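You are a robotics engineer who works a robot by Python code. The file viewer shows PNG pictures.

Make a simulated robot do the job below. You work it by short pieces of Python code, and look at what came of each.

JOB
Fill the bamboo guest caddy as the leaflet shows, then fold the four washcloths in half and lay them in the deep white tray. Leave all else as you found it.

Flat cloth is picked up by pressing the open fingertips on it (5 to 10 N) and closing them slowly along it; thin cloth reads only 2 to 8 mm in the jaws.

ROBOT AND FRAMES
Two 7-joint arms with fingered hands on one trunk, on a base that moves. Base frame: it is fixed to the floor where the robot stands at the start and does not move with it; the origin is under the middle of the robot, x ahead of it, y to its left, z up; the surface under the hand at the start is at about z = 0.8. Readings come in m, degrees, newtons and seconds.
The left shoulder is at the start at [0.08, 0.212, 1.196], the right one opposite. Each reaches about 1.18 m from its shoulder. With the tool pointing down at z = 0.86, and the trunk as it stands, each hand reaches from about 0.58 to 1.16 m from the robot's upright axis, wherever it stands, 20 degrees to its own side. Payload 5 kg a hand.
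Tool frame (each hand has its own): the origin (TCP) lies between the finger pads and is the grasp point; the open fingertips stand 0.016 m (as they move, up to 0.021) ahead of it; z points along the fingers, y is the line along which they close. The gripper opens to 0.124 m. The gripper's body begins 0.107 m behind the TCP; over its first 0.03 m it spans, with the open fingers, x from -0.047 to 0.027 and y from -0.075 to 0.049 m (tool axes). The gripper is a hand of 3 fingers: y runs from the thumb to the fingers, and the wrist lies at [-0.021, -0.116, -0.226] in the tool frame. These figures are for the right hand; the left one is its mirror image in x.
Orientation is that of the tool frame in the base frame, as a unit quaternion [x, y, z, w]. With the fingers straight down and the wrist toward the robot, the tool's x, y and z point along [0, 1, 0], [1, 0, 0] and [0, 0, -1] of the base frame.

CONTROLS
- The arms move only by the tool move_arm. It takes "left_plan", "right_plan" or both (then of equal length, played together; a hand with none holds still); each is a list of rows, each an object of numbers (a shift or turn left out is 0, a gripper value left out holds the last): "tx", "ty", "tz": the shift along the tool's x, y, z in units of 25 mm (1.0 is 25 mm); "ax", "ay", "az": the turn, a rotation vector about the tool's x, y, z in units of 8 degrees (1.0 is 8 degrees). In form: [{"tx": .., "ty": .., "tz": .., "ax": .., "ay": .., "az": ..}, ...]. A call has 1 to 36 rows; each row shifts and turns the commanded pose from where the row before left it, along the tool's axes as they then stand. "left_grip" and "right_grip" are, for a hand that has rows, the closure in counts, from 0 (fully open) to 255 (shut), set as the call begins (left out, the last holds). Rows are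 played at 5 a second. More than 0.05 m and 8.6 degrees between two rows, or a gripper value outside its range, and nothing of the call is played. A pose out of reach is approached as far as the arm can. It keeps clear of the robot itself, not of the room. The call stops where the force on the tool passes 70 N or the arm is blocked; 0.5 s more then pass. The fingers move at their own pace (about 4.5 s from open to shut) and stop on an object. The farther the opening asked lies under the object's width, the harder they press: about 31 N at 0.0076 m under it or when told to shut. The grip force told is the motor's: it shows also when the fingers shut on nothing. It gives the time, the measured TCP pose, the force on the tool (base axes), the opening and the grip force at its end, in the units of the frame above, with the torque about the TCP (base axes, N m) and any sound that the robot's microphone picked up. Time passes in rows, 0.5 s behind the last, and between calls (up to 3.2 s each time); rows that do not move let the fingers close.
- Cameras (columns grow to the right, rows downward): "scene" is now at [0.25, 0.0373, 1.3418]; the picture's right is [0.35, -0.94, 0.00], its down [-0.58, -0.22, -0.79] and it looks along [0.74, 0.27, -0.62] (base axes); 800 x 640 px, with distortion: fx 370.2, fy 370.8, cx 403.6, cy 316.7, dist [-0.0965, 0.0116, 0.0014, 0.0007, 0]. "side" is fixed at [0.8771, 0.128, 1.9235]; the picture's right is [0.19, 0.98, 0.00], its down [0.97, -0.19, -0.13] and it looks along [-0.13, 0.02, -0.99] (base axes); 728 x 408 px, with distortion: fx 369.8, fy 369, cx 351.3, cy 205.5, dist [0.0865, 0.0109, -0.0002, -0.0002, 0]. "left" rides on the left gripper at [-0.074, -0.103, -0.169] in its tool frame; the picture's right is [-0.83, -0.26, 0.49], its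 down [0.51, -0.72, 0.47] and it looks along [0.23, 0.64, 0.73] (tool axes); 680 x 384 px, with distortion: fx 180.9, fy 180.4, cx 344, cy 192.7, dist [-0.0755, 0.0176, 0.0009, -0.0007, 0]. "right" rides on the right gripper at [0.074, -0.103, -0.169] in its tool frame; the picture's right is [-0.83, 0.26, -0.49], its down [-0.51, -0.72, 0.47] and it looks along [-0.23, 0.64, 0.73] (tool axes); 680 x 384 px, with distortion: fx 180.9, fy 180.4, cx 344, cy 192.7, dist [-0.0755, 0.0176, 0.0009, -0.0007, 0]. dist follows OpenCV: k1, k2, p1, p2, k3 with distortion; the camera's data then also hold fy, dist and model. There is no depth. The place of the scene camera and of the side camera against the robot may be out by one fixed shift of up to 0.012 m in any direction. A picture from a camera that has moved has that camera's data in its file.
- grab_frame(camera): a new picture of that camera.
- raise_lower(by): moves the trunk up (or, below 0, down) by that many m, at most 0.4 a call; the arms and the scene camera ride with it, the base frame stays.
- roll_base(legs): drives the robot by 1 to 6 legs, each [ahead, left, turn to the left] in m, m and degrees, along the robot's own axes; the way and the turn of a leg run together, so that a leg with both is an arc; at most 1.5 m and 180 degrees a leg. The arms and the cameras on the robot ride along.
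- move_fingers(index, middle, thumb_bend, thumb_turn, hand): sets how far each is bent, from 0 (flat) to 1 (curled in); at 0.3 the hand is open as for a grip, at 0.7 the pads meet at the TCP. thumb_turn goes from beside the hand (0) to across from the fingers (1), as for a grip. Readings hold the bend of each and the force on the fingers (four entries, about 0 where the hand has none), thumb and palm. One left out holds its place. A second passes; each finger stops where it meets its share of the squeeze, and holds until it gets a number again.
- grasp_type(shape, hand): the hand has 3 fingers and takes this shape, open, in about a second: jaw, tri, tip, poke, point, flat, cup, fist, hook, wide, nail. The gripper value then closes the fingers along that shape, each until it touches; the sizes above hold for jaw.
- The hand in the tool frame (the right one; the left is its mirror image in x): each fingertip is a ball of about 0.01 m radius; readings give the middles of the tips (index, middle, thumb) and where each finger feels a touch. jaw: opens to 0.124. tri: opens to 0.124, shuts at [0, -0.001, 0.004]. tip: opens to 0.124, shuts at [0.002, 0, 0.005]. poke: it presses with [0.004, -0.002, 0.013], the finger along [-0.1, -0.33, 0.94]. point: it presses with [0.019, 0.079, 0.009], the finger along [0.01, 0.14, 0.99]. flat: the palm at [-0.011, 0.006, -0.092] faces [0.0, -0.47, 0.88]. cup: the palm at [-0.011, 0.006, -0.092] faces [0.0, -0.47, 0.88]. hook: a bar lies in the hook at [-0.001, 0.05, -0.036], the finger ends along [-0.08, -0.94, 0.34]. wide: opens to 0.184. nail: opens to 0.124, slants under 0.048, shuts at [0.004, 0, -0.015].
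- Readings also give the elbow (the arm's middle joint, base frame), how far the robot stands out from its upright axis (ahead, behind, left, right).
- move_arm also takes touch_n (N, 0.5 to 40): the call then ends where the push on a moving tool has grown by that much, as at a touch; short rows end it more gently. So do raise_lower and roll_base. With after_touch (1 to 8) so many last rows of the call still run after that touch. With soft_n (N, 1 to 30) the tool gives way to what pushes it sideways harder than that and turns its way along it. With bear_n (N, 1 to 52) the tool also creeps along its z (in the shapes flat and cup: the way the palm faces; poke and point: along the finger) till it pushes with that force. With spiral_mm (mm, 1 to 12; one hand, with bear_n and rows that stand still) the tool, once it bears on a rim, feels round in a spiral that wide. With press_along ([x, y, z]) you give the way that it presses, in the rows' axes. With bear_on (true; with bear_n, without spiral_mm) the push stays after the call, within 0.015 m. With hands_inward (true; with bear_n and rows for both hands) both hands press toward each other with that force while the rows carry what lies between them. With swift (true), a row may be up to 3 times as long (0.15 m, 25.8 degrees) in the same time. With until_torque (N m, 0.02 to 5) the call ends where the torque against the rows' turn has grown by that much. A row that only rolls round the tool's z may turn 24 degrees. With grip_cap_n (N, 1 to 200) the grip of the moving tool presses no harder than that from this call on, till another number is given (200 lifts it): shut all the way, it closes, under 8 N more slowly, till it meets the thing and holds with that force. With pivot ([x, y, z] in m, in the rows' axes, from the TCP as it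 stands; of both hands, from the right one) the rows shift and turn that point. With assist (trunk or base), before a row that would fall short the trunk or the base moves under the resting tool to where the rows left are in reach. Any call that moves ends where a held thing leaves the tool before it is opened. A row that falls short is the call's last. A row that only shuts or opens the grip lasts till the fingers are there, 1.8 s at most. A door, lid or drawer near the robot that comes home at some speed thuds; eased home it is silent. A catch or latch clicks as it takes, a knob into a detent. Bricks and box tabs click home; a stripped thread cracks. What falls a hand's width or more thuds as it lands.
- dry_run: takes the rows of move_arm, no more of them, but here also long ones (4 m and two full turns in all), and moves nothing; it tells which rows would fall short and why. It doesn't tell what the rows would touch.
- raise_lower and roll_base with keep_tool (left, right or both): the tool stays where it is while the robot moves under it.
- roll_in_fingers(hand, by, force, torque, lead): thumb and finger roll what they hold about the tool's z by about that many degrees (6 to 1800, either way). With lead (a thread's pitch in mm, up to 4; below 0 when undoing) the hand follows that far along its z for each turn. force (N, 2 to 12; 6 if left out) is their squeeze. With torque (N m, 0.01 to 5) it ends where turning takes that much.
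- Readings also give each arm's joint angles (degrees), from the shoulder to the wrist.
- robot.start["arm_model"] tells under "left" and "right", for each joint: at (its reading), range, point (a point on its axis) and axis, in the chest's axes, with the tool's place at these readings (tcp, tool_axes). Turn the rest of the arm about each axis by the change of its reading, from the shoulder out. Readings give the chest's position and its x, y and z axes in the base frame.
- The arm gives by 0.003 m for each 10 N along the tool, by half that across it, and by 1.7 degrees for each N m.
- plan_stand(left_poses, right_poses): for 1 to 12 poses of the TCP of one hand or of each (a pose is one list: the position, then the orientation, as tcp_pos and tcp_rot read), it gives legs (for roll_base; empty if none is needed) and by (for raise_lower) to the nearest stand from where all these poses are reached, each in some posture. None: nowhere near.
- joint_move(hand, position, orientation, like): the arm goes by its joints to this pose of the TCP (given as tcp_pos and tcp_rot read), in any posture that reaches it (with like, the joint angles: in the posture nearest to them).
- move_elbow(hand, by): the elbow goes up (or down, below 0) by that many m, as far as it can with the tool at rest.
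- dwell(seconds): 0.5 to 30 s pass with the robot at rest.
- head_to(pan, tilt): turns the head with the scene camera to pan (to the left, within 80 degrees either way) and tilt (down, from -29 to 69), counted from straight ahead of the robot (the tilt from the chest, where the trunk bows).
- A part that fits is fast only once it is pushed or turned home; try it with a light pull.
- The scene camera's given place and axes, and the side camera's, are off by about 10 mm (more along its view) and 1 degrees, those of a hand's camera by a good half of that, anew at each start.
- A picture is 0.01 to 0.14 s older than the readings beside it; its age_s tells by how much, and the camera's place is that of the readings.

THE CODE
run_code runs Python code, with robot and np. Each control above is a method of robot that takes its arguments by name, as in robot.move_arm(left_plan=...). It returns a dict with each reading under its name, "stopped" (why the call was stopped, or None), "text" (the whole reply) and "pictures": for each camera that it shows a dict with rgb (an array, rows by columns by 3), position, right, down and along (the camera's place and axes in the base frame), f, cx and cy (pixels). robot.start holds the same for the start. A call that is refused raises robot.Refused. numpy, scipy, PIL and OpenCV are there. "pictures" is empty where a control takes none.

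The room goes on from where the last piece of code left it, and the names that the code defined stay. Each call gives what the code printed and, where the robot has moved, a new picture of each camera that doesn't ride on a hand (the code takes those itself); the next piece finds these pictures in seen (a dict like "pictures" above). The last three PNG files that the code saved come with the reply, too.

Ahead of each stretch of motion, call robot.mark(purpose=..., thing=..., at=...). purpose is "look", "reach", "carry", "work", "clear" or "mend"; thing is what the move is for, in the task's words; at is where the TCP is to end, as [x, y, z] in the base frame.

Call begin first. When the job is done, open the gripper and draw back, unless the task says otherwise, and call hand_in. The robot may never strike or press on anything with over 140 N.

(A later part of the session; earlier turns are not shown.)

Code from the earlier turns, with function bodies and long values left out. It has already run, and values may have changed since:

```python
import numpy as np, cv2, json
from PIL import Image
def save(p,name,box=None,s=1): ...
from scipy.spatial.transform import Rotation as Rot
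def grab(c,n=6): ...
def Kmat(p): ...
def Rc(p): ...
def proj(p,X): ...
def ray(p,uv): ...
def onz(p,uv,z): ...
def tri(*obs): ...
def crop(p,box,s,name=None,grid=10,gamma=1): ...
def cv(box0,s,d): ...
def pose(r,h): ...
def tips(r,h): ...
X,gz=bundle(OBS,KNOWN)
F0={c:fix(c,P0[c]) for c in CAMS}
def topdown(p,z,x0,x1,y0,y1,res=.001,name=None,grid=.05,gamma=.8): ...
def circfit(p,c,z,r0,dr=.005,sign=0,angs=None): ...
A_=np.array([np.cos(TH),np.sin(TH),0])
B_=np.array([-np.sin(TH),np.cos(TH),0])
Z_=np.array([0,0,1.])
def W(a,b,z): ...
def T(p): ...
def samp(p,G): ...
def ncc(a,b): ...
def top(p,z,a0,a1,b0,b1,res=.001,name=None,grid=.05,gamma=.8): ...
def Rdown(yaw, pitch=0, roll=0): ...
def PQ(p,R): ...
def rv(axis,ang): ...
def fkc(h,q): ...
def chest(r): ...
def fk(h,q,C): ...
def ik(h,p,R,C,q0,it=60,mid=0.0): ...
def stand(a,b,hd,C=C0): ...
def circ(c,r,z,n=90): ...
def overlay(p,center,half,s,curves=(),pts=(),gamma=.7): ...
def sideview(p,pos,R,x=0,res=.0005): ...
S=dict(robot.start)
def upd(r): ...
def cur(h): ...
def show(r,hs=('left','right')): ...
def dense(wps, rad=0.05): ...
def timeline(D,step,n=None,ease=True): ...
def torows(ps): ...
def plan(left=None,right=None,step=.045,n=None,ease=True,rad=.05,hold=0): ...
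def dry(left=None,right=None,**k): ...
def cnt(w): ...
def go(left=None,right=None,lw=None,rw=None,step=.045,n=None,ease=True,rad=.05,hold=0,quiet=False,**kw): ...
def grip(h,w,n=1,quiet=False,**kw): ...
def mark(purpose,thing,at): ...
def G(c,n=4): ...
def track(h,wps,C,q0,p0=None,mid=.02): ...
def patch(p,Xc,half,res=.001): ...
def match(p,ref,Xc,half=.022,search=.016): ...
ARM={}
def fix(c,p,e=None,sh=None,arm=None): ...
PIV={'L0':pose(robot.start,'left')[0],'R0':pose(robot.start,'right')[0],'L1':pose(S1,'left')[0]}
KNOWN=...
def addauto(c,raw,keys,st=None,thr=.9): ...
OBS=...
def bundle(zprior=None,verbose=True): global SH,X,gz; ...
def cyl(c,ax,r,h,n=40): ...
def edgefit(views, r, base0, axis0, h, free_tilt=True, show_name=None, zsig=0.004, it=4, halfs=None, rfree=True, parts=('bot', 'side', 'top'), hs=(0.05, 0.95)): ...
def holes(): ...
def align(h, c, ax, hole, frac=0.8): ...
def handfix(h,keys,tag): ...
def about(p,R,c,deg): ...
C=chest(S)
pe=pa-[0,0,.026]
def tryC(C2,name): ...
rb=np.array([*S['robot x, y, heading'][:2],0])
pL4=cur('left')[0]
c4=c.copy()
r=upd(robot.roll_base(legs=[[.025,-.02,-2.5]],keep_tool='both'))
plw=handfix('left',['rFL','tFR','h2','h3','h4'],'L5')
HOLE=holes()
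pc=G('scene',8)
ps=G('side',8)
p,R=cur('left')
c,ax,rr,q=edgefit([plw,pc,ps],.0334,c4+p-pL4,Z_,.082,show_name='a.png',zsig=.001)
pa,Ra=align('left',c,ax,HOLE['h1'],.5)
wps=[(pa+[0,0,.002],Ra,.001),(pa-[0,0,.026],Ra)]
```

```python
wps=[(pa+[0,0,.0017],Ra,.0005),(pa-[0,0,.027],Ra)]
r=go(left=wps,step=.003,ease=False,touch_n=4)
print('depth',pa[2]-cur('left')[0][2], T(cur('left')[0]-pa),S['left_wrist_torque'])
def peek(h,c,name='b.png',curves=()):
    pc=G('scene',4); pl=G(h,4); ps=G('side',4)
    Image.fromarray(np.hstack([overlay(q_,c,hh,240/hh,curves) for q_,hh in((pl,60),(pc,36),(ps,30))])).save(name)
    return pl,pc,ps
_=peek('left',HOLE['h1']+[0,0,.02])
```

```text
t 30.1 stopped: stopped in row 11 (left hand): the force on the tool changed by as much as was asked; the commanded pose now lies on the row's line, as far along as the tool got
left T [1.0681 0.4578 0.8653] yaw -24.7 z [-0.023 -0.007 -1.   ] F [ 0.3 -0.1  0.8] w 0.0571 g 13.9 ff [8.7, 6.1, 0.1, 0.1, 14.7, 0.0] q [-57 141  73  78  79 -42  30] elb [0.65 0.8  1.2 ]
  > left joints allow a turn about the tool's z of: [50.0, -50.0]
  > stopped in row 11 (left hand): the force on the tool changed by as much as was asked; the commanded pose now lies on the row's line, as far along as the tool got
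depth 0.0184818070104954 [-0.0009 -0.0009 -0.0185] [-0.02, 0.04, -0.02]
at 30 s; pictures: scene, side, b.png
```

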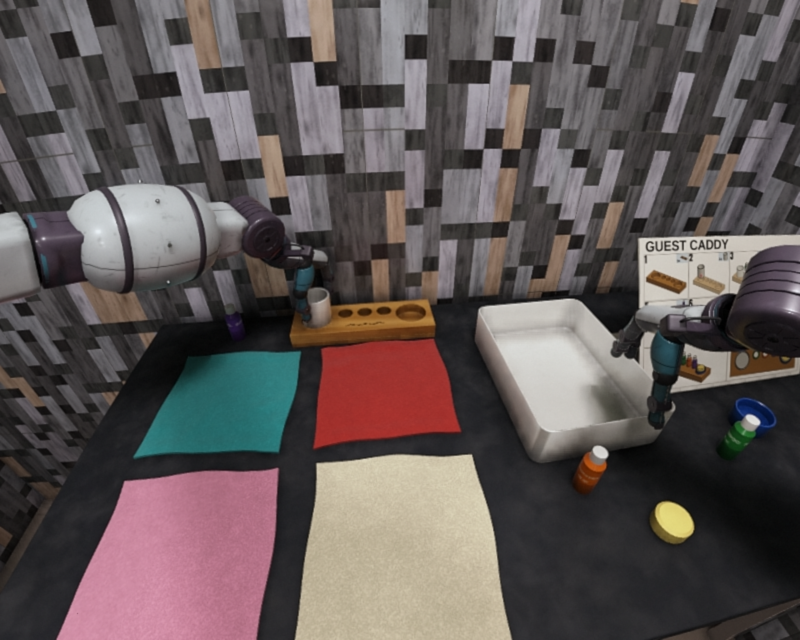

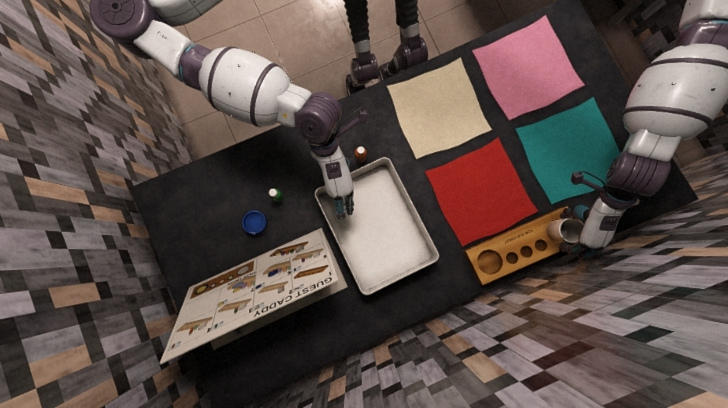

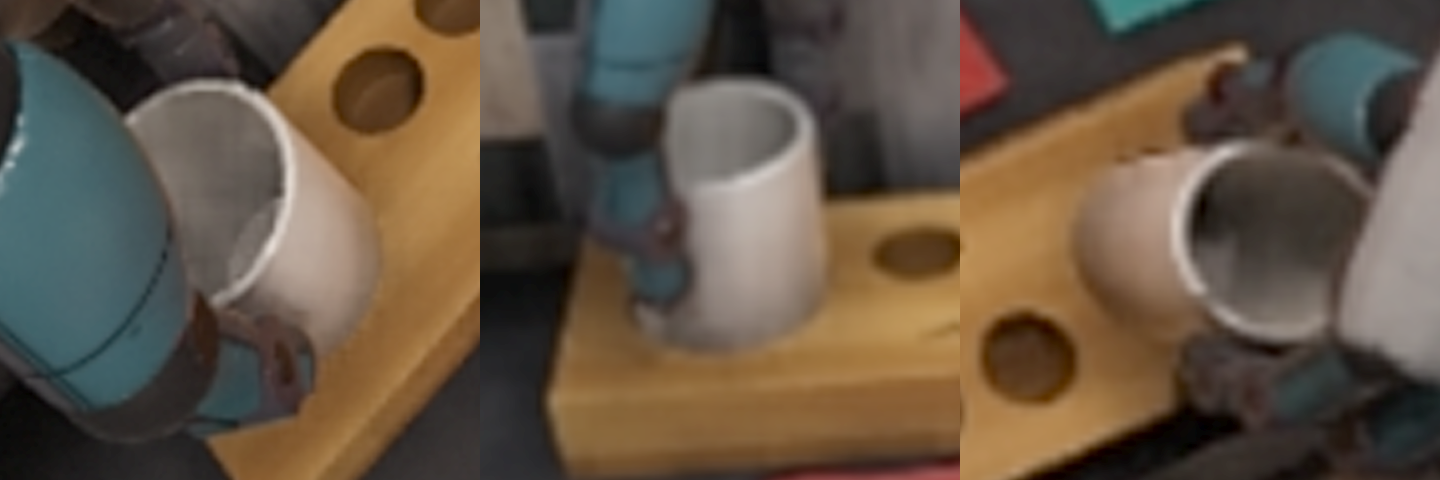

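```python
p,R=cur('left')
mark('clear','white cup',p+[0,0,.07])
r=grip('left',.078)
C=chest(S); q=np.array(S['left_joint angles'])
def simj(h,q0,q1,C,n=21):
    o=[fk(h,q0+(q1-q0)*t,C) for t in np.linspace(0,1,n)]; P_=np.array([T(x[0]) for x in o]); a,b=P_[0],P_[-1]
    u=(b-a)/max(1e-6,np.linalg.norm(b-a)); t=np.clip((P_-a)@u,0,np.linalg.norm(b-a)); dev=np.linalg.norm(P_-a-t[:,None]*u,axis=1)
    E=np.array([T(x[2][3]) for x in o])
    return dict(dev=dev.max().round(2),amax=P_[:,0].max().round(2),zmin=P_[:,2].min().round(2),mid=P_[n//2].round(2),elb=E[n//2].round(2),tilt=round(max(np.degrees(np.arccos(-x[1][2,2])) for x in o)))
for st in[(.98,.52,.96,-20),(.9,.56,.97,-20),(.8,.6,.98,-20),(.75,.62,.98,-20)]:
    qs=track('left',[(p+[0,0,.07],R),(W(*st[:3]),Rdown(st[3]))],C,q)[-1][0]
    for en in[(.95,.65,.96,-15),(.85,.65,.97,-15)]:
        qe,e=ik('left',W(*en[:3]),Rdown(en[3]),C,[70,50,-30,100,40,-75,25],mid=.05)
        print(st,qs.round(),en,qe.round(),simj('left',qs,qe,C))
```

```text
t 31.5 stopped: None
left T [1.0683 0.4586 0.8641] yaw -24.7 z [-0.023 -0.007 -1.   ] F [0.  0.1 0.1] w 0.0778 g 0.1 ff [0.0, 0.1, 0.0, 0.1, 0.0, 0.1] q [-57 141  73  78  79 -42  30] elb [0.65 0.8  1.2 ]
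  > left joints allow a turn about the tool's z of: [50.0, -50.0]
(0.98, 0.52, 0.96, -20) [-41. 128.  64.  99.  74. -47.  43.] (0.95, 0.65, 0.96, -15) [ 78.  56. -34. 103.  57. -78.  23.] {'dev': np.float64(0.33), 'amax': np.float64(0.99), 'zmin': np.float64(0.92), 'mid': array([0.88, 0.97, 1.02]), 'elb': array([0.33, 1.05, 1.22]), 'tilt': 13}
(0.98, 0.52, 0.96, -20) [-41. 128.  64.  99.  74. -47.  43.] (0.85, 0.65, 0.97, -15) [ 69.  66. -28. 119.  60. -78.  31.] {'dev': np.float64(0.25), 'amax': np.float64(0.98), 'zmin': np.float64(0.96), 'mid': array([0.86, 0.89, 1.02]), 'elb': array([0.34, 1.04, 1.25]), 'tilt': 12}
(0.9, 0.56, 0.97, -20) [-36. 118.  61. 112.  71. -49.  47.] (0.95, 0.65, 0.96, -15) [ 78.  56. -34. 103.  57. -78.  23.] {'dev': np.float64(0.28), 'amax': np.float64(0.95), 'zmin': np.float64(0.93), 'mid': array([0.86, 0.91, 0.99]), 'elb': array([0.32, 1.05, 1.18]), 'tilt': 9}
(0.9, 0.56, 0.97, -20) [-36. 118.  61. 112.  71. -49.  47.] (0.85, 0.65, 0.97, -15) [ 69.  66. -28. 119.  60. -78.  31.] {'dev': np.float64(0.19), 'amax': np.float64(0.9), 'zmin': np.float64(0.96), 'mid': array([0.83, 0.84, 1.  ]), 'elb': array([0.33, 1.05, 1.21]), 'tilt': 8}
(0.8, 0.6, 0.98, -20) [-30. 106.  58. 126.  68. -55.  47.] (0.95, 0.65, 0.96, -15) [ 78.  56. -34. 103.  57. -78.  23.] {'dev': np.float64(0.22), 'amax': np.float64(0.95), 'zmin': np.float64(0.93), 'mid': array([0.83, 0.84, 0.97]), 'elb': array([0.31, 1.05, 1.13]), 'tilt': 5}
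(0.8, 0.6, 0.98, -20) [-30. 106.  58. 126.  68. -55.  47.] (0.85, 0.65, 0.97, -15) [ 69.  66. -28. 119.  60. -78.  31.] {'dev': np.float64(0.14), 'amax': np.float64(0.85), 'zmin': np.float64(0.96), 'mid': array([0.8 , 0.78, 0.98]), 'elb': array([0.32, 1.05, 1.16]), 'tilt': 4}
(0.75, 0.62, 0.98, -20) [-27.  99.  56. 133.  67. -58.  46.] (0.95, 0.65, 0.96, -15) [ 78.  56. -34. 103.  57. -78.  23.] {'dev': np.float64(0.18), 'amax': np.float64(0.95), 'zmin': np.float64(0.93), 'mid': array([0.82, 0.81, 0.96]), 'elb': array([0.31, 1.04, 1.1 ]), 'tilt': 4}
(0.75, 0.62, 0.98, -20) [-27.  99.  56. 133.  67. -58.  46.] (0.85, 0.65, 0.97, -15) [ 69.  66. -28. 119.  60. -78.  31.] {'dev': np.float64(0.12), 'amax': np.float64(0.85), 'zmin': np.float64(0.96), 'mid': array([0.78, 0.75, 0.97]), 'elb': array([0.31, 1.05, 1.13]), 'tilt': 3}
at 32 s; pictures: scene, side
```

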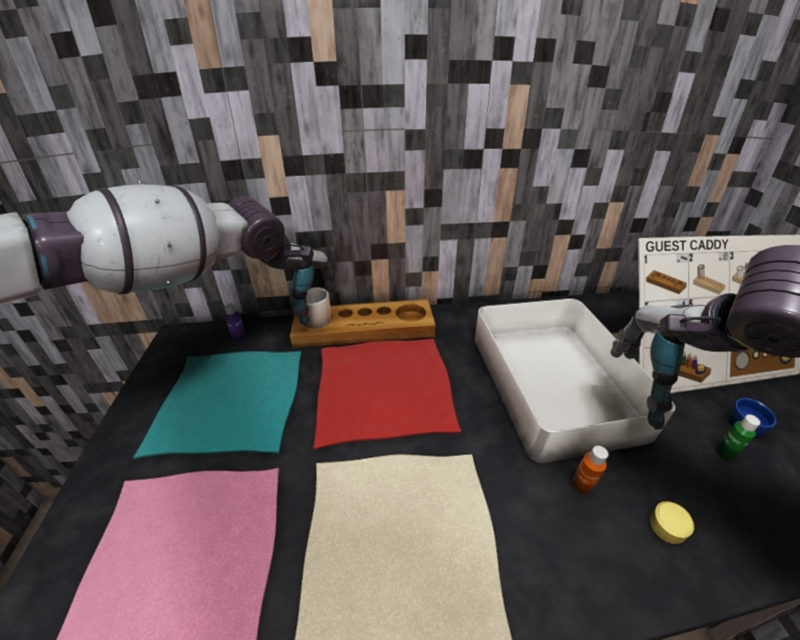

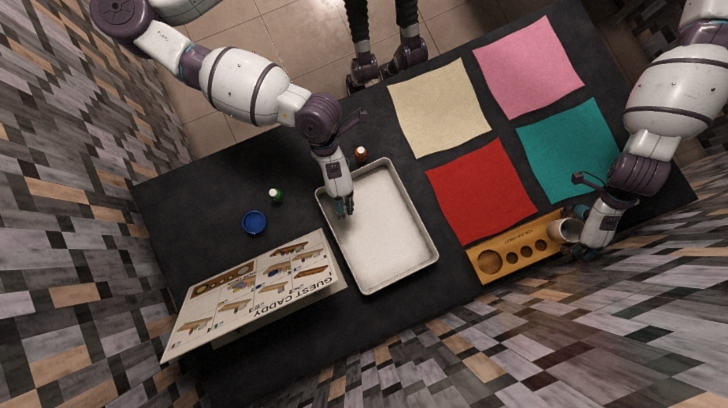

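```python
p,R=cur('left')
wps=[(p+[0,0,.075],R,.03),(W(.82,.60,.98),Rdown(-20))]
dry(left=wps)
mark('clear','white cup',wps[-1][0])
r=go(left=wps)
en=(W(.88,.68,.97),Rdown(-15)); qe,e=ik('left',*en,chest(S),[72,62,-30,115,55,-78,28],mid=.05)
print(qe.round(),simj('left',np.array(S['left_joint angles']),qe,chest(S)))
mark('reach','purple bottle',en[0])
pq=PQ(*en)
try:
    r=upd(robot.joint_move(hand='left',position=pq[:3],orientation=pq[3:],like=[float(v) for v in qe])); show(r)
except robot.Refused as e: print('refused',e)
```

```text
dry 10 rows: every row is in reach
left fingertips at the last pose, as now bent (base frame): [[0.694, 0.771, 0.975], [0.696, 0.796, 0.976], [0.596, 0.79, 0.976]]
t 34.0 stopped: None
left T [0.8204 0.6008 0.9797] yaw -20.1 z [ 0.002  0.001 -1.   ] F [ 0.1 -0.  -0.4] w 0.0784 g 0.0 ff [0.1, 0.0, 0.0, 0.0, 0.0, 0.0] q [-44 106  73 124  68 -57  44] elb [0.44 1.   1.23]
  > left joints allow a turn about the tool's z of: [210.0, -130.0]
[ 73.  68. -33. 113.  62. -74.  27.] {'dev': np.float64(0.16), 'amax': np.float64(0.88), 'zmin': np.float64(0.96), 'mid': array([0.82, 0.82, 0.99]), 'elb': array([0.31, 1.05, 1.17]), 'tilt': 6}
t 41.1 stopped: None
left T [0.8797 0.6799 0.9702] yaw -15.1 z [-0.004  0.002 -1.   ] F [0.2 0.3 0.2] w 0.0784 g 0.1 ff [0.0, 0.0, 0.0, 0.1, 0.0, 0.0] q [ 72  67 -31 113  62 -75  27] elb [0.44 0.99 1.07]
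right T [ 0.7028 -0.0493  0.9338] yaw -13.7 z [ 0.005 -0.001 -1.   ] F [ 0.3 -0.1 -0.2] w 0.1238 g 0.1 ff [0.0, 0.1, 0.0, 0.0, 0.0, 0.1] q [ 96  78 -68 129  52 -71  61] elb [ 0.24 -0.32  1.15]
at 41 s; pictures: scene, side
```

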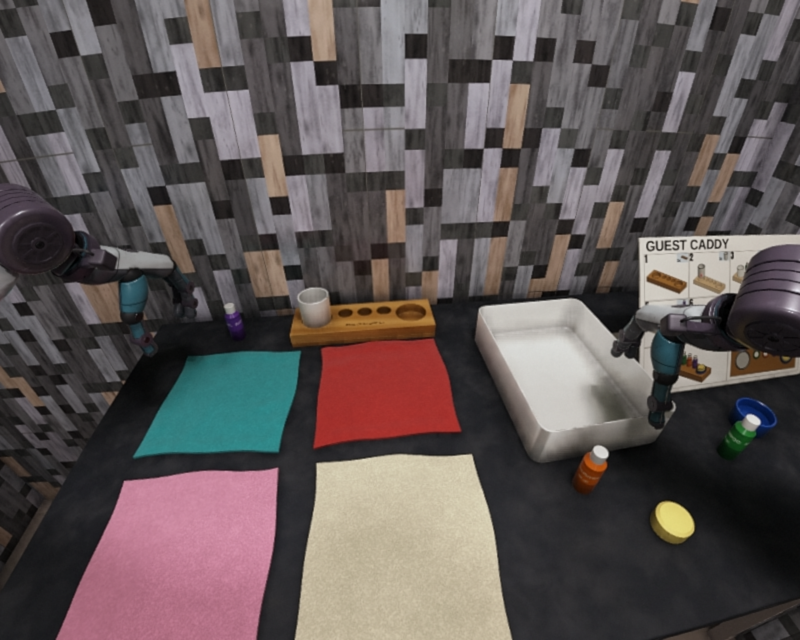

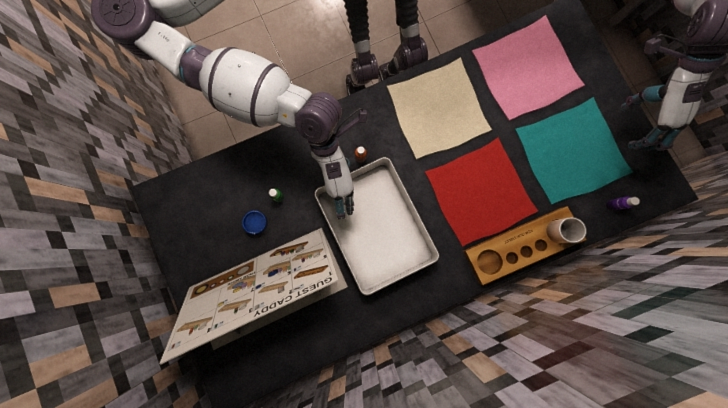

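```python
pc=G('scene',8); ps=G('side',8)
ZT=gz['cloth']-.002
def findbottle(k,views,name='a.png'):
    c,ax,rr,q=edgefit(views,.0157,np.r_[X[k][:2],ZT],Z_,.065,free_tilt=False,zsig=.0005,parts=('bot','side'),show_name=name)
    print(k,T(c),round(rr,4),q,'cap',T(X[k])); return c
cg=findbottle('green',[pc,F0['scene'],ps])
Rg=Rdown(0); BT=dict(right=np.array([-.003,0,0]),left=np.array([.003,0,0]))
gP=np.r_[(cg[:2]+X['green'][:2])/2,.855]-Rg@BT['right']
h2=HOLE['h2']-Rg@BT['right']+[0,0,.056]
full=[(gP+[0,0,.08],Rg,.03),(gP,Rg,0),(gP+[0,0,.12],Rg),(W(.75,.05,.99),Rg),(h2+[0,0,.05]-A_*.03,Rg),(h2+[0,0,.012],Rg),(h2-[0,0,.022],Rg)]
dry(right=full,step=.06)
mark('reach','green bottle',gP)
r=go(right=[(gP+[0,0,.085],Rg,.035),(gP+[0,0,.055],Rg)],rw=.058)
pr=G('right',6)
c1=edgefit([pr],.0157,np.r_[cg[:2],ZT],Z_,.065,free_tilt=False,zsig=.0003,rfree=False,parts=('bot','side'),show_name='b.png'); print(T(c1[0]),c1[3])
print('cap',circfit(pr,X['green'],gz['bottle'],.0103,dr=.005,sign=-1),X['green'],S['right_fingertips'])
```

```text
green [ 0.6267 -0.2348  0.7971] 0.0159 0.84 cap [ 0.6266 -0.2344  0.884 ]
dry 23 rows: every row is in reach
right fingertips at the last pose, as now bent (base frame): [[1.015, 0.683, 0.856], [1.022, 0.659, 0.855], [0.879, 0.639, 0.858]]
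t 43.0 stopped: None
right T [ 0.6264 -0.2313  0.9097] yaw 0.1 z [-0.006 -0.002 -1.   ] F [ 0.3  0.  -0.4] w 0.0566 g 0.1 ff [0.0, 0.1, 0.1, 0.0, 0.1, 0.0] q [ 93  99 -73 118  78 -43  18] elb [ 0.08 -0.31  1.22]
  > right joints allow a turn about the tool's z of: [140.0, -190.0]
[ 0.6326 -0.2337  0.797 ] 0.71
cap (array([ 0.6676, -0.0686]), np.float64(0.0261), 0.0019) [ 0.665  -0.0724  0.884 ] [[0.0084, 0.0368, 0.0043], [-0.0149, 0.0396, 0.0054], [-0.0002, -0.0382, 0.0026]]
at 43 s; pictures: scene, side, a.png, b.png
```

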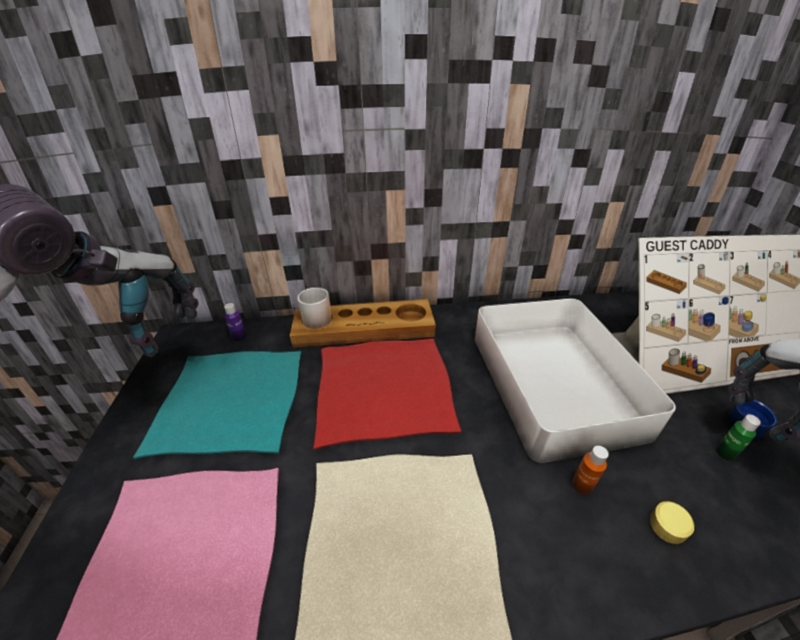

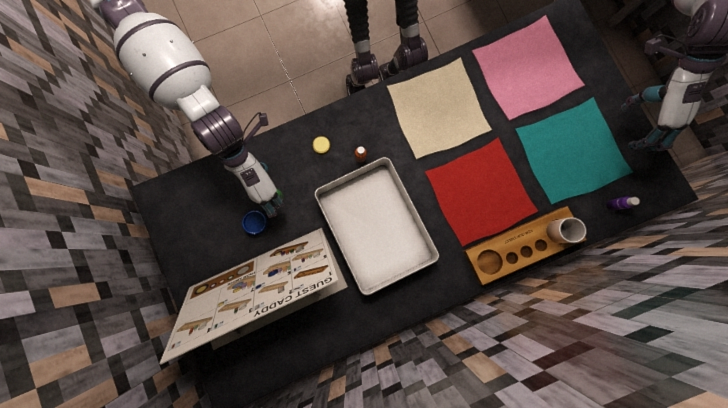

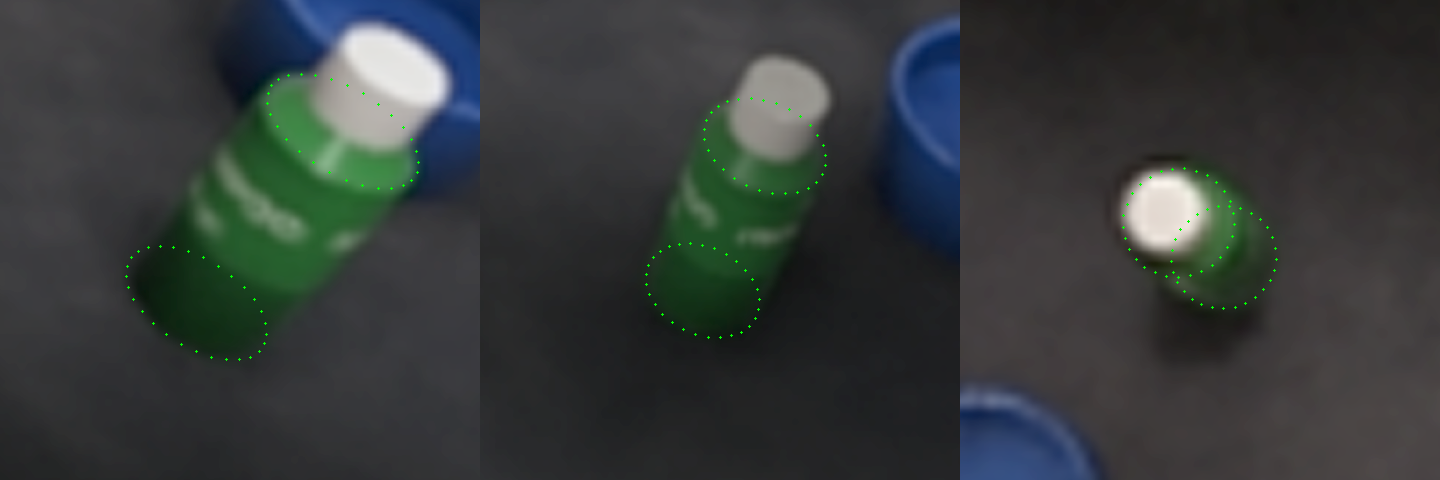

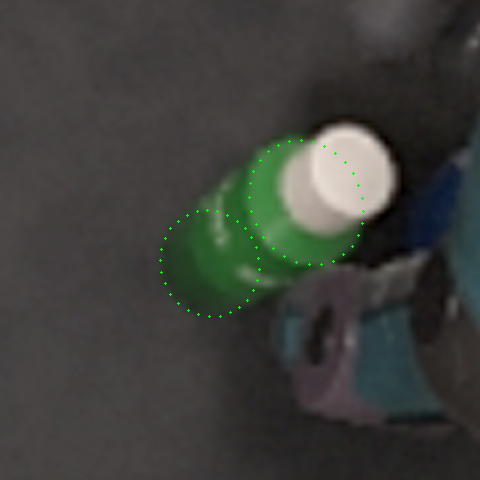

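```python
Pr3=pr['raw']; S3=dict(S); tp=tips(S,'right')
print(proj(pr,tp),proj(Pr3,tp))
crop(pr,(0,0,680,384),2.2,'a.png',20,.7)
crop(pr,(290,170,390,290),10,'b.png',10,.5)
pc=G('scene',8); Pc3=pc['raw']; print(proj(pc,tp))
crop(pc,(700,340,800,470),9,'c.png',10,.5)
```

```text
[[348.9689 200.8143]
 [364.2159 208.3242]
 [339.2615 262.3146]] [[348.827  202.8626]
 [363.4533 210.2858]
 [338.5985 261.5294]]
[[736.6555 394.2912]
 [745.9695 391.5945]
 [779.7354 429.9364]]
at 43 s; pictures: a.png, b.png, c.png
```

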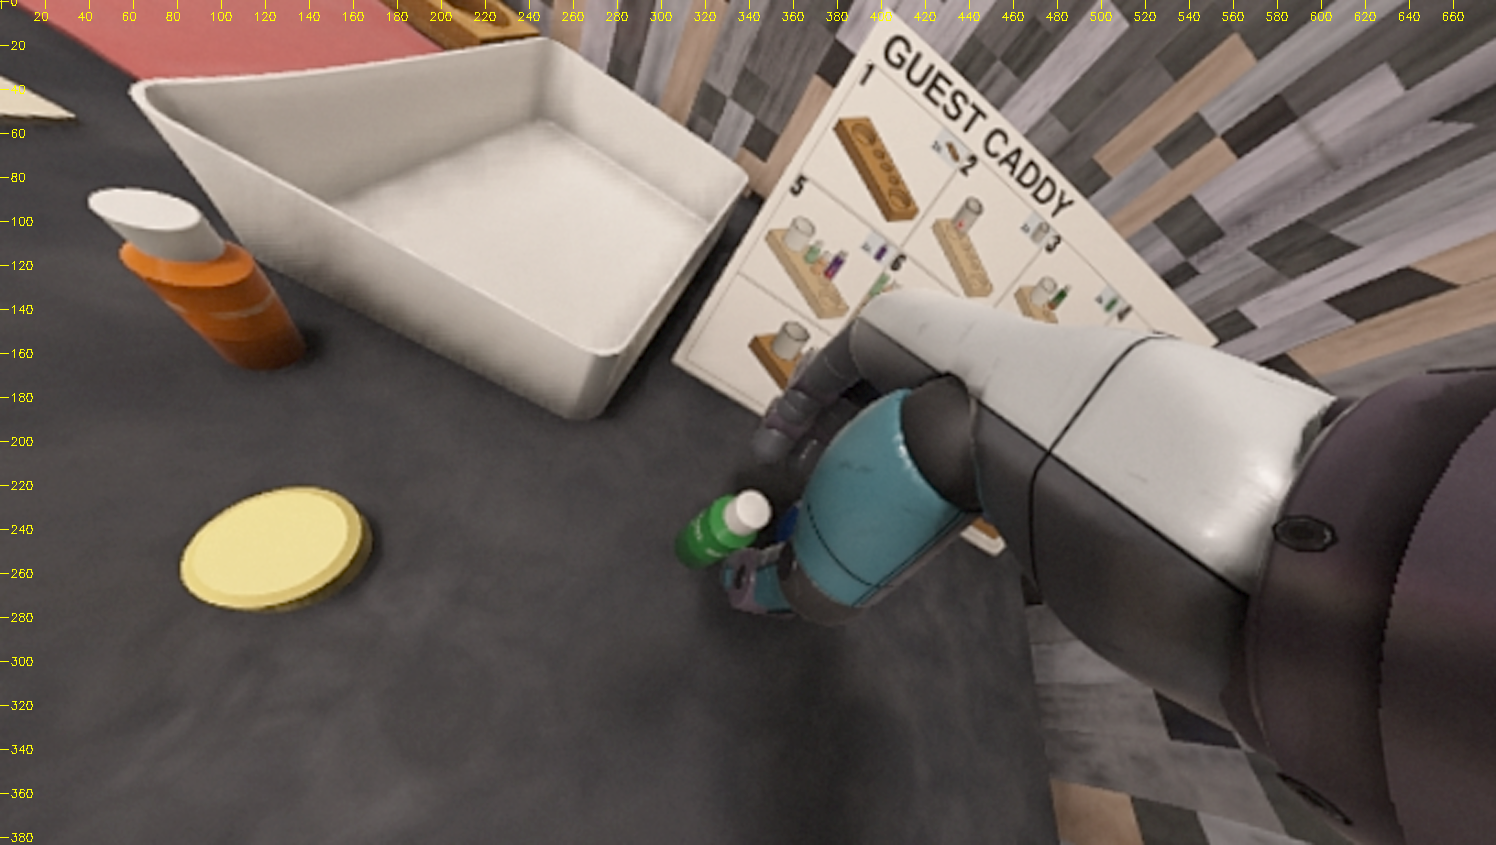

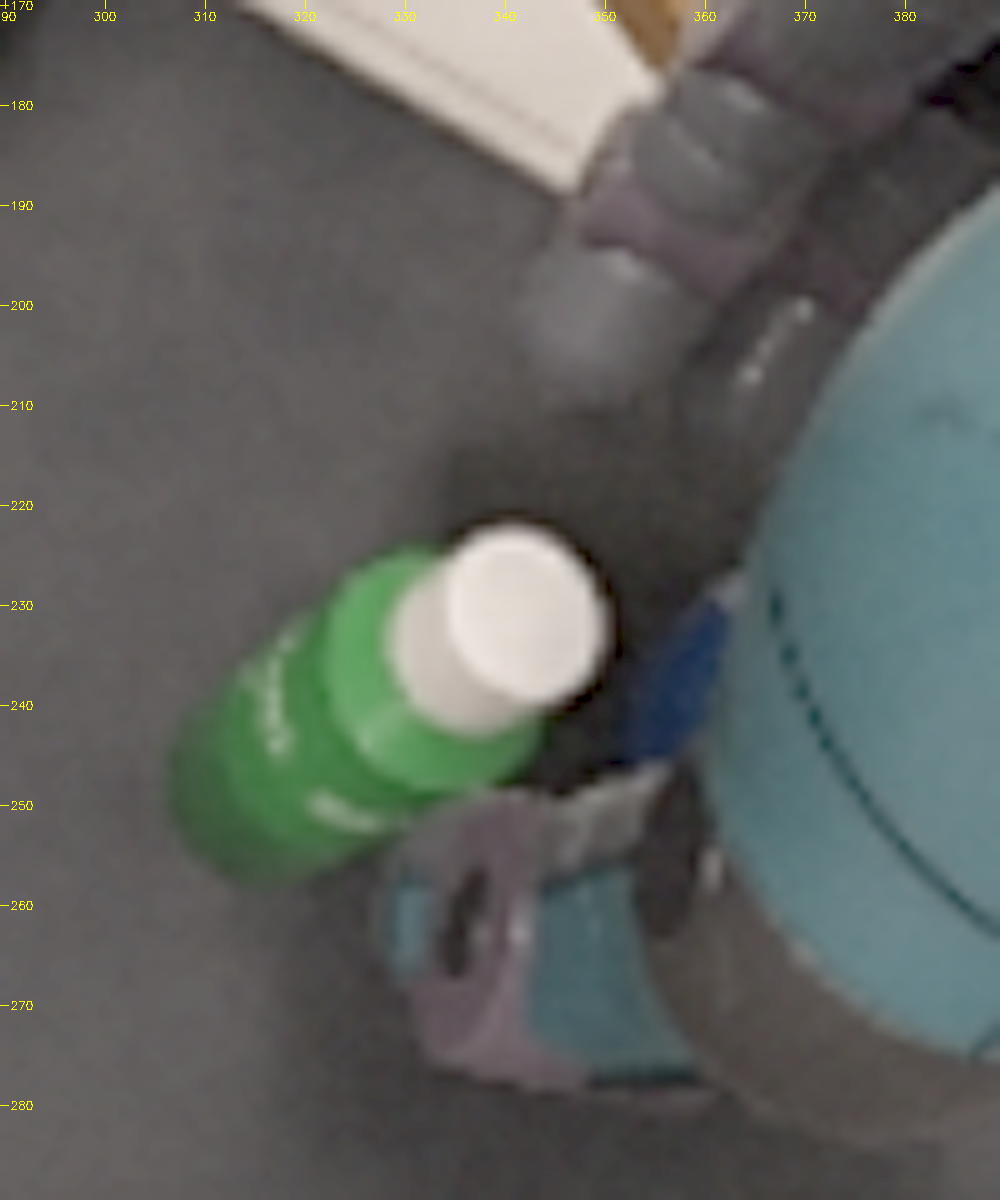

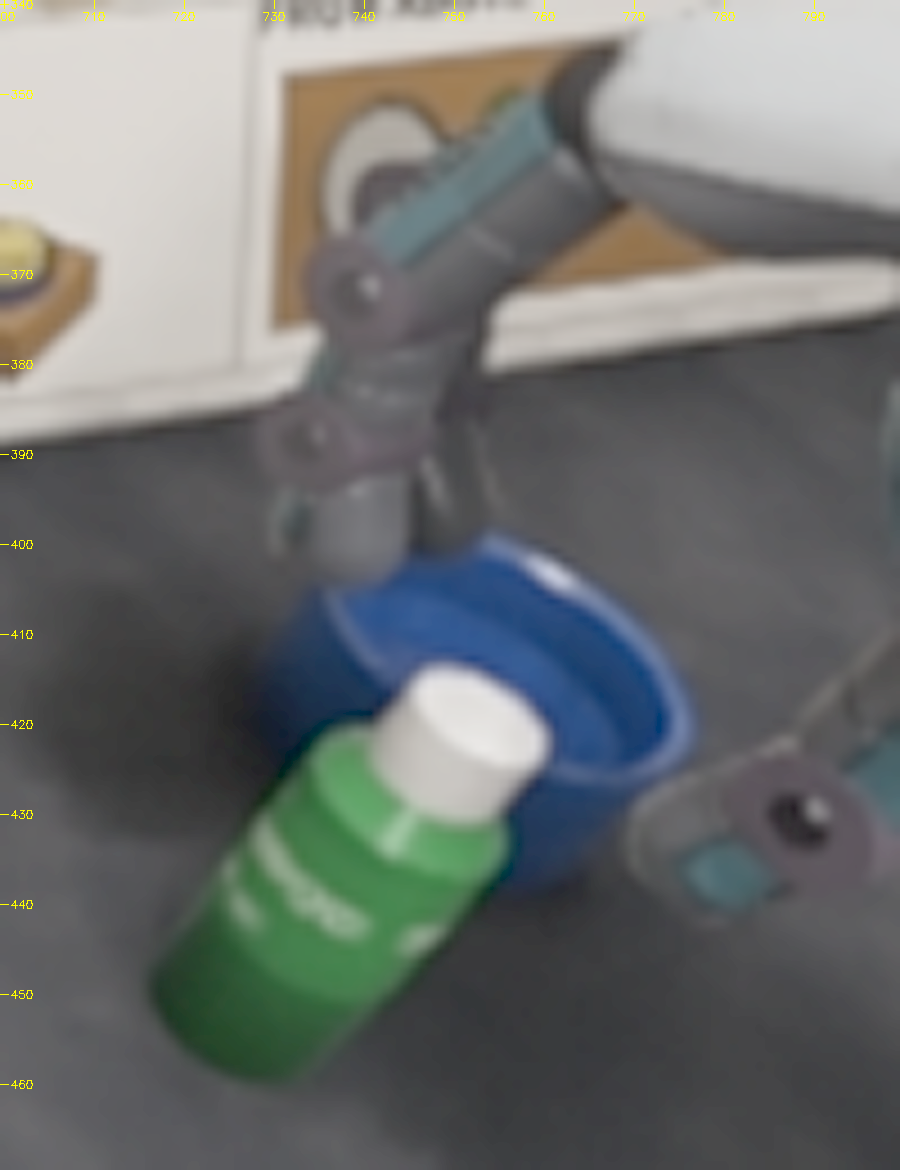

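```python
PIV['R3']=cur('right')[0]
for k,uv,s in[('green',(342.0,231.0),.5),('orange',(143/2.2-.5,208/2.2-.5),1.2),('soap',(272/2.2-.5,545/2.2-.5),1.2),('lfBL',(672/2.2-.5,361/2.2-.5),.8),('yFR',(77/2.2-.5,117/2.2-.5),1.2)]:
    OBS.append(('right',Pr3,k,uv,s,'R3'))
OBS+=[('scene',Pc3,'green',(752.5,419.5),.6,None)]
addauto('scene',Pc3,['yFR','yFL','rNR','rNL','tFL','tNL','tNR','pFR','pFL','h3','h4'])
KNOWN+=[('right',Pr3,tp[0],(349.3,202.3),1.,'R3','R3'),('right',Pr3,tp[1],(364.5,209.5),2,'R3','R3'),('right',Pr3,tp[2],(337.5,261.5),2,'R3','R3'),
 ('scene',Pc3,tp[0],(737.5,397.5),1.2,'R3',None),('scene',Pc3,tp[2],(777.5,433.5),1.2,'R3',None),('scene',Pc3,tp[1],(747.5,395),2,'R3',None)]
bundle(); HOLE=holes(); ZT=gz['cloth']-.002
print('green true',T(X['green']),'told',T(X['green']-ARM['R3'][:3]))
```

```text
scene yFR (0.99, array([-0.0002,  0.0005])); scene yFL (1.0, array([-0.0003,  0.0003])); scene rNR (0.97, array([-0.0002, -0.0004])); scene rNL (0.99, array([0.    , 0.0002])); scene tFL (0.94, array([-0.0005, -0.0004])); scene tNL (0.99, array([-0.0005,  0.0007])); scene tNR (0.99, array([0.0001, 0.0001])); scene pFR (0.99, array([0.0002, 0.0006])); scene pFL (1.0, array([0.0001, 0.0009])); scene h3 (0.97, array([ 0.0005, -0.0004])); scene h4 (0.97, array([ 0.0003, -0.0003])); 
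side None {'cFL': (0.2, -1.0)} rms 0.22
scene None {} rms 0.21
left L0 {'cup': (-1.2, -0.3)} rms 0.35
right R0 {} rms 0.19
left L1 {'cup': (1.6, -1.3)} rms 0.65
scene None {'purple': (0.3, -1.2)} rms 0.38
scene None {} rms 0.13
left L2 {} rms 0.15
right R2 {} rms 0.2
left L3 {} rms 0.08
left L4 {} rms 0.07
left L5 {} rms 0.11
right R3 {} rms 0.38
scene None {} rms 0.12
known scene R0 [-0.2 -2.5]; known scene R0 [ 0. -2.]; known scene R0 [ 0.  -1.1]; known scene L0 [ 1.7 -0.6]; known scene L0 [2.1 0.2]; known side L0 [-0.6  0.1]; known side R0 [0.3 0.1]; known left L1 [2.8 0.4]; known left L1 [2.3 0.7]; known left L1 [-1.3 -0.7]; known scene L1 [0.7 0.3]; known scene L1 [-0.2 -0.8]; known right R3 [-0.4 -1.5]; known right R3 [-0.4 -1.2]; known right R3 [1.8 0.6]; known scene R3 [-0.2  0.3]; known scene R3 [2.6 0.1]; known scene R3 [-1.   0.1]; 
 {'bottle': np.float64(0.8859782366437019), 'caddy': np.float64(0.8287255367392221), 'cloth': np.float64(0.8007780013809027)} SH [-0.     -0.003  -0.0091]
scene [-0.005   0.0104 -0.0032] [-0.21 -0.26  0.25]
side [-0.007   0.0037  0.0016] [ 0.01 -0.29 -0.37]
left [-0.0029 -0.0013 -0.0007] [ 0.38 -0.24 -0.94]
right [-0.0002  0.0009  0.0083] [-0.51  0.14  0.93]
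L0 [-0.0017 -0.0002 -0.0003] [-0.16  0.05  0.09]
L1 [0.0002 0.0001 0.0033] [ 0.  -0.1  0. ]
L2 [ 0.0006 -0.0007  0.0004] [-0.01 -0.1  -0.08]
L3 [0.0016 0.0016 0.0015] [ 0.01 -0.02 -0.01]
L4 [0.0013 0.0022 0.0019] [-0.01 -0.01  0.03]
L5 [0.0012 0.0021 0.0016] [-0.02 -0.01  0.07]
R0 [-0.0006  0.0002 -0.0023] [-0.09  0.01 -0.16]
R2 [-0.0005 -0.0016 -0.0018] [-0.09 -0.    0.03]
R3 [-0.0022 -0.0022 -0.004 ] [ 0.26  0.04 -0.09]
green true [ 0.6273 -0.2337  0.8859] told [ 0.6295 -0.2316  0.89  ]
at 43 s; pictures: none, as the robot has not moved
```

```python
gt=X['green']-ARM['R3'][:3]+A_*.0005
gP=np.r_[gt[:2],.858]-Rg@BT['right']
r=go(right=[(gP+[0,0,.035],Rg,.01),(gP,Rg)],step=.02)
r=grip('right',0,n=2,grip_cap_n=12)
print(S['right_fingertips'])
pr=G('right',6); pc=G('scene',6); p,R=cur('right')
Image.fromarray(np.hstack([overlay(q_,p+[0,0,-.01],hh,300/hh) for q_,hh in((pr,50),(pc,50))])).save('a.png')
Image.fromarray(sideview(pc,p,R,x=.009)).save('b.png')
```

```text
t 44.2 stopped: None
right T [ 0.6304 -0.2289  0.8582] yaw -0.0 z [ 0.006 -0.001 -1.   ] F [0.3 0.2 0.1] w 0.0577 g 0.1 ff [0.0, 0.0, 0.1, 0.0, 0.0, 0.0] q [ 89  97 -76 117  72 -37  22] elb [ 0.1  -0.31  1.21]
  > right joints allow a turn about the tool's z of: [140.0, -190.0]
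t 46.4 stopped: None
right T [ 0.6301 -0.2289  0.8583] yaw -0.0 z [ 0.006 -0.001 -1.   ] F [ 0.1 -0.   0.7] w 0.0216 g 8.3 ff [5.5, 1.9, 0.0, 0.1, 8.2, 0.0] q [ 89  97 -76 117  72 -37  22] elb [ 0.1  -0.31  1.22]
  > right joints allow a turn about the tool's z of: [140.0, -190.0]
[[0.0087, 0.0173, 0.0056], [-0.0148, 0.0182, 0.0042], [0.0005, -0.0263, 0.0046]]
at 46 s; pictures: scene, side, a.png, b.png
```

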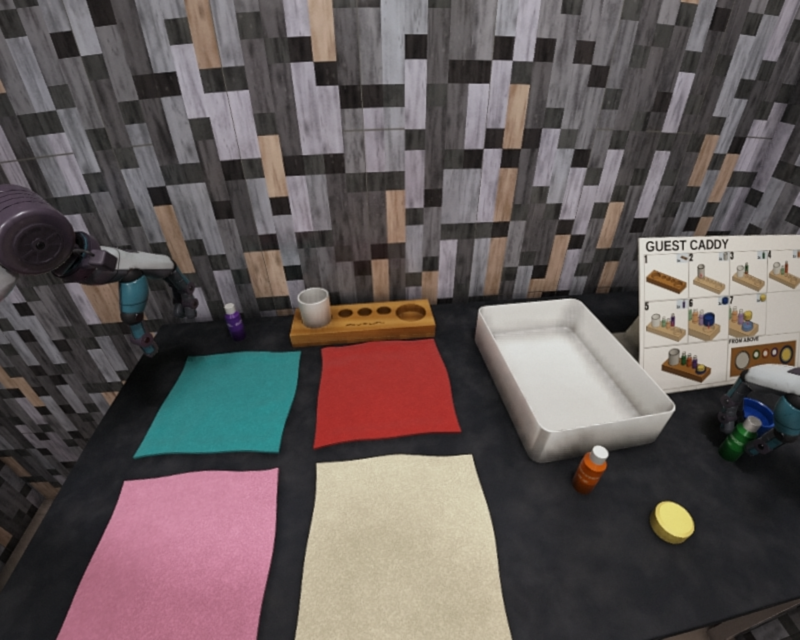

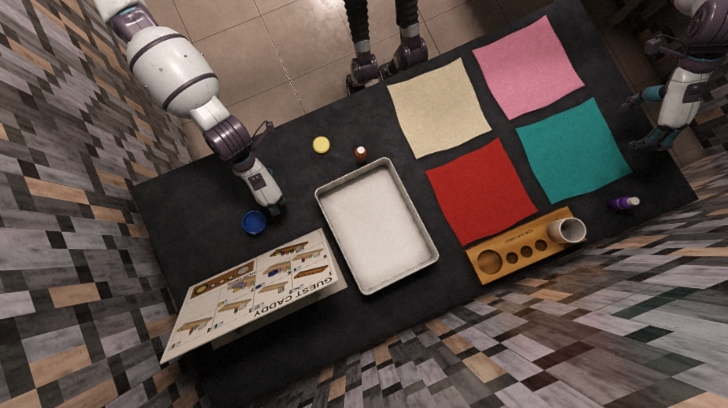

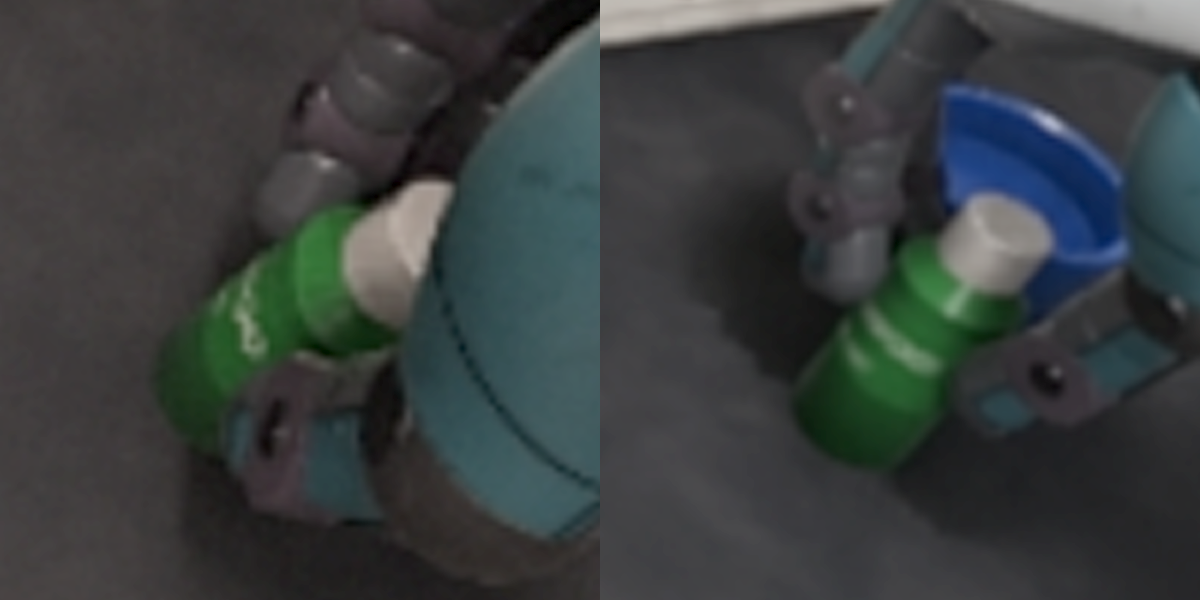

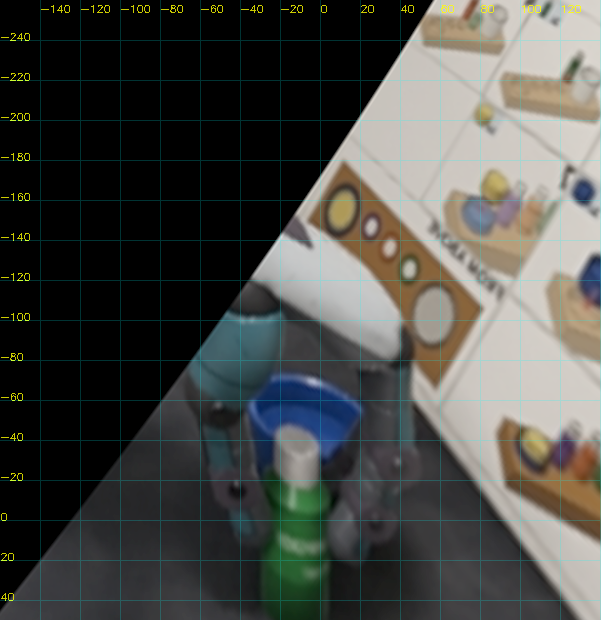

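```python
def over(h,hole,bt,R,gap=.012):
    return HOLE[hole]-R@bt+[0,0,gap]
p,R=cur('right'); bt=np.array([-.002,-.002,.0555])
Rh=Rdown(0); tgt=over('right','h2',bt,Rh,.015)-A_*.002
wps=[(p+[0,0,.125],R,.07),(tgt+[0,0,.07]-A_*.075-B_*.08,Rh,.08),(tgt+[0,0,.025],Rh,.02),(tgt,Rh)]
dry(right=wps+[(tgt-[0,0,.04],Rh)])
mark('carry','green bottle',tgt-[0,0,.035])
r=go(right=wps)
def measure(h,tag,bt,hole,r_=.0157,H=.065,keys=('rFL','rFR','rNL','rNR','tFR','h3','h4','h5'),parts=('bot','side')):
    global HOLE
    pw=handfix(h,keys,tag); HOLE=holes(); pc=G('scene',8); ps=G('side',8); p,R=cur(h)
    c,ax,rr,q=edgefit([pw,pc,ps],r_,p+R@bt+ARM[tag][:3],Z_,H,show_name='a.png',zsig=.002,parts=parts)
    print('bottom',T(c),'axis',T(ax),round(rr,4),q,'offset to hole',T(c-HOLE[hole]),'in tool',R.T@(c-p-ARM[tag][:3]))
    hr=.035 if hole in('h1','h5') else .017
    Image.fromarray(np.hstack([overlay(q_,HOLE[hole]+[0,0,.02],hh,240/hh,[circ(HOLE[hole],hr,HOLE[hole][2],30)]) for q_,hh in((pw,45),(pc,30),(ps,24))])).save('b.png')
    return c,ax,(pw,pc,ps)
c,ax,V=measure('right','R4',bt,'h2')
```

```text
dry 23 rows: every row is in reach
right fingertips at the last pose, as now bent (base frame): [[0.964, 0.67, 0.856], [0.971, 0.647, 0.857], [0.924, 0.65, 0.857]]
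t 51.3 stopped: None
right T [1.0822 0.4018 0.901 ] yaw -0.1 z [ 0.     0.003 -1.   ] F [-0.1  0.  -0.4] w 0.0202 g 8.3 ff [6.2, 1.6, 0.0, 0.0, 7.6, 0.0] q [108   6 -76  62  45 -70  50] elb [0.64 0.09 1.1 ]
  > right joints allow a turn about the tool's z of: [70.0, -80.0]
right rFL (0.97, array([0.0029, 0.0007])); right rFR (0.73, array([ 0.0012, -0.0049])); right rNL None; right rNR None; right tFR (0.98, array([0.0023, 0.0018])); right h3 None; right h4 (0.46, array([ 0.0035, -0.0016])); right h5 None; 
arm [-0.0021 -0.0004 -0.001 ] [-0.02  0.01  0.01]
bottom [1.0836 0.399  0.8275] axis [-0.1053  0.008   0.9944] 0.0155 0.72 offset to hole [ 0.0014 -0.0008 -0.0015] in tool [-0.0026  0.0035  0.0726]
at 51 s; pictures: scene, side, a.png, b.png
```

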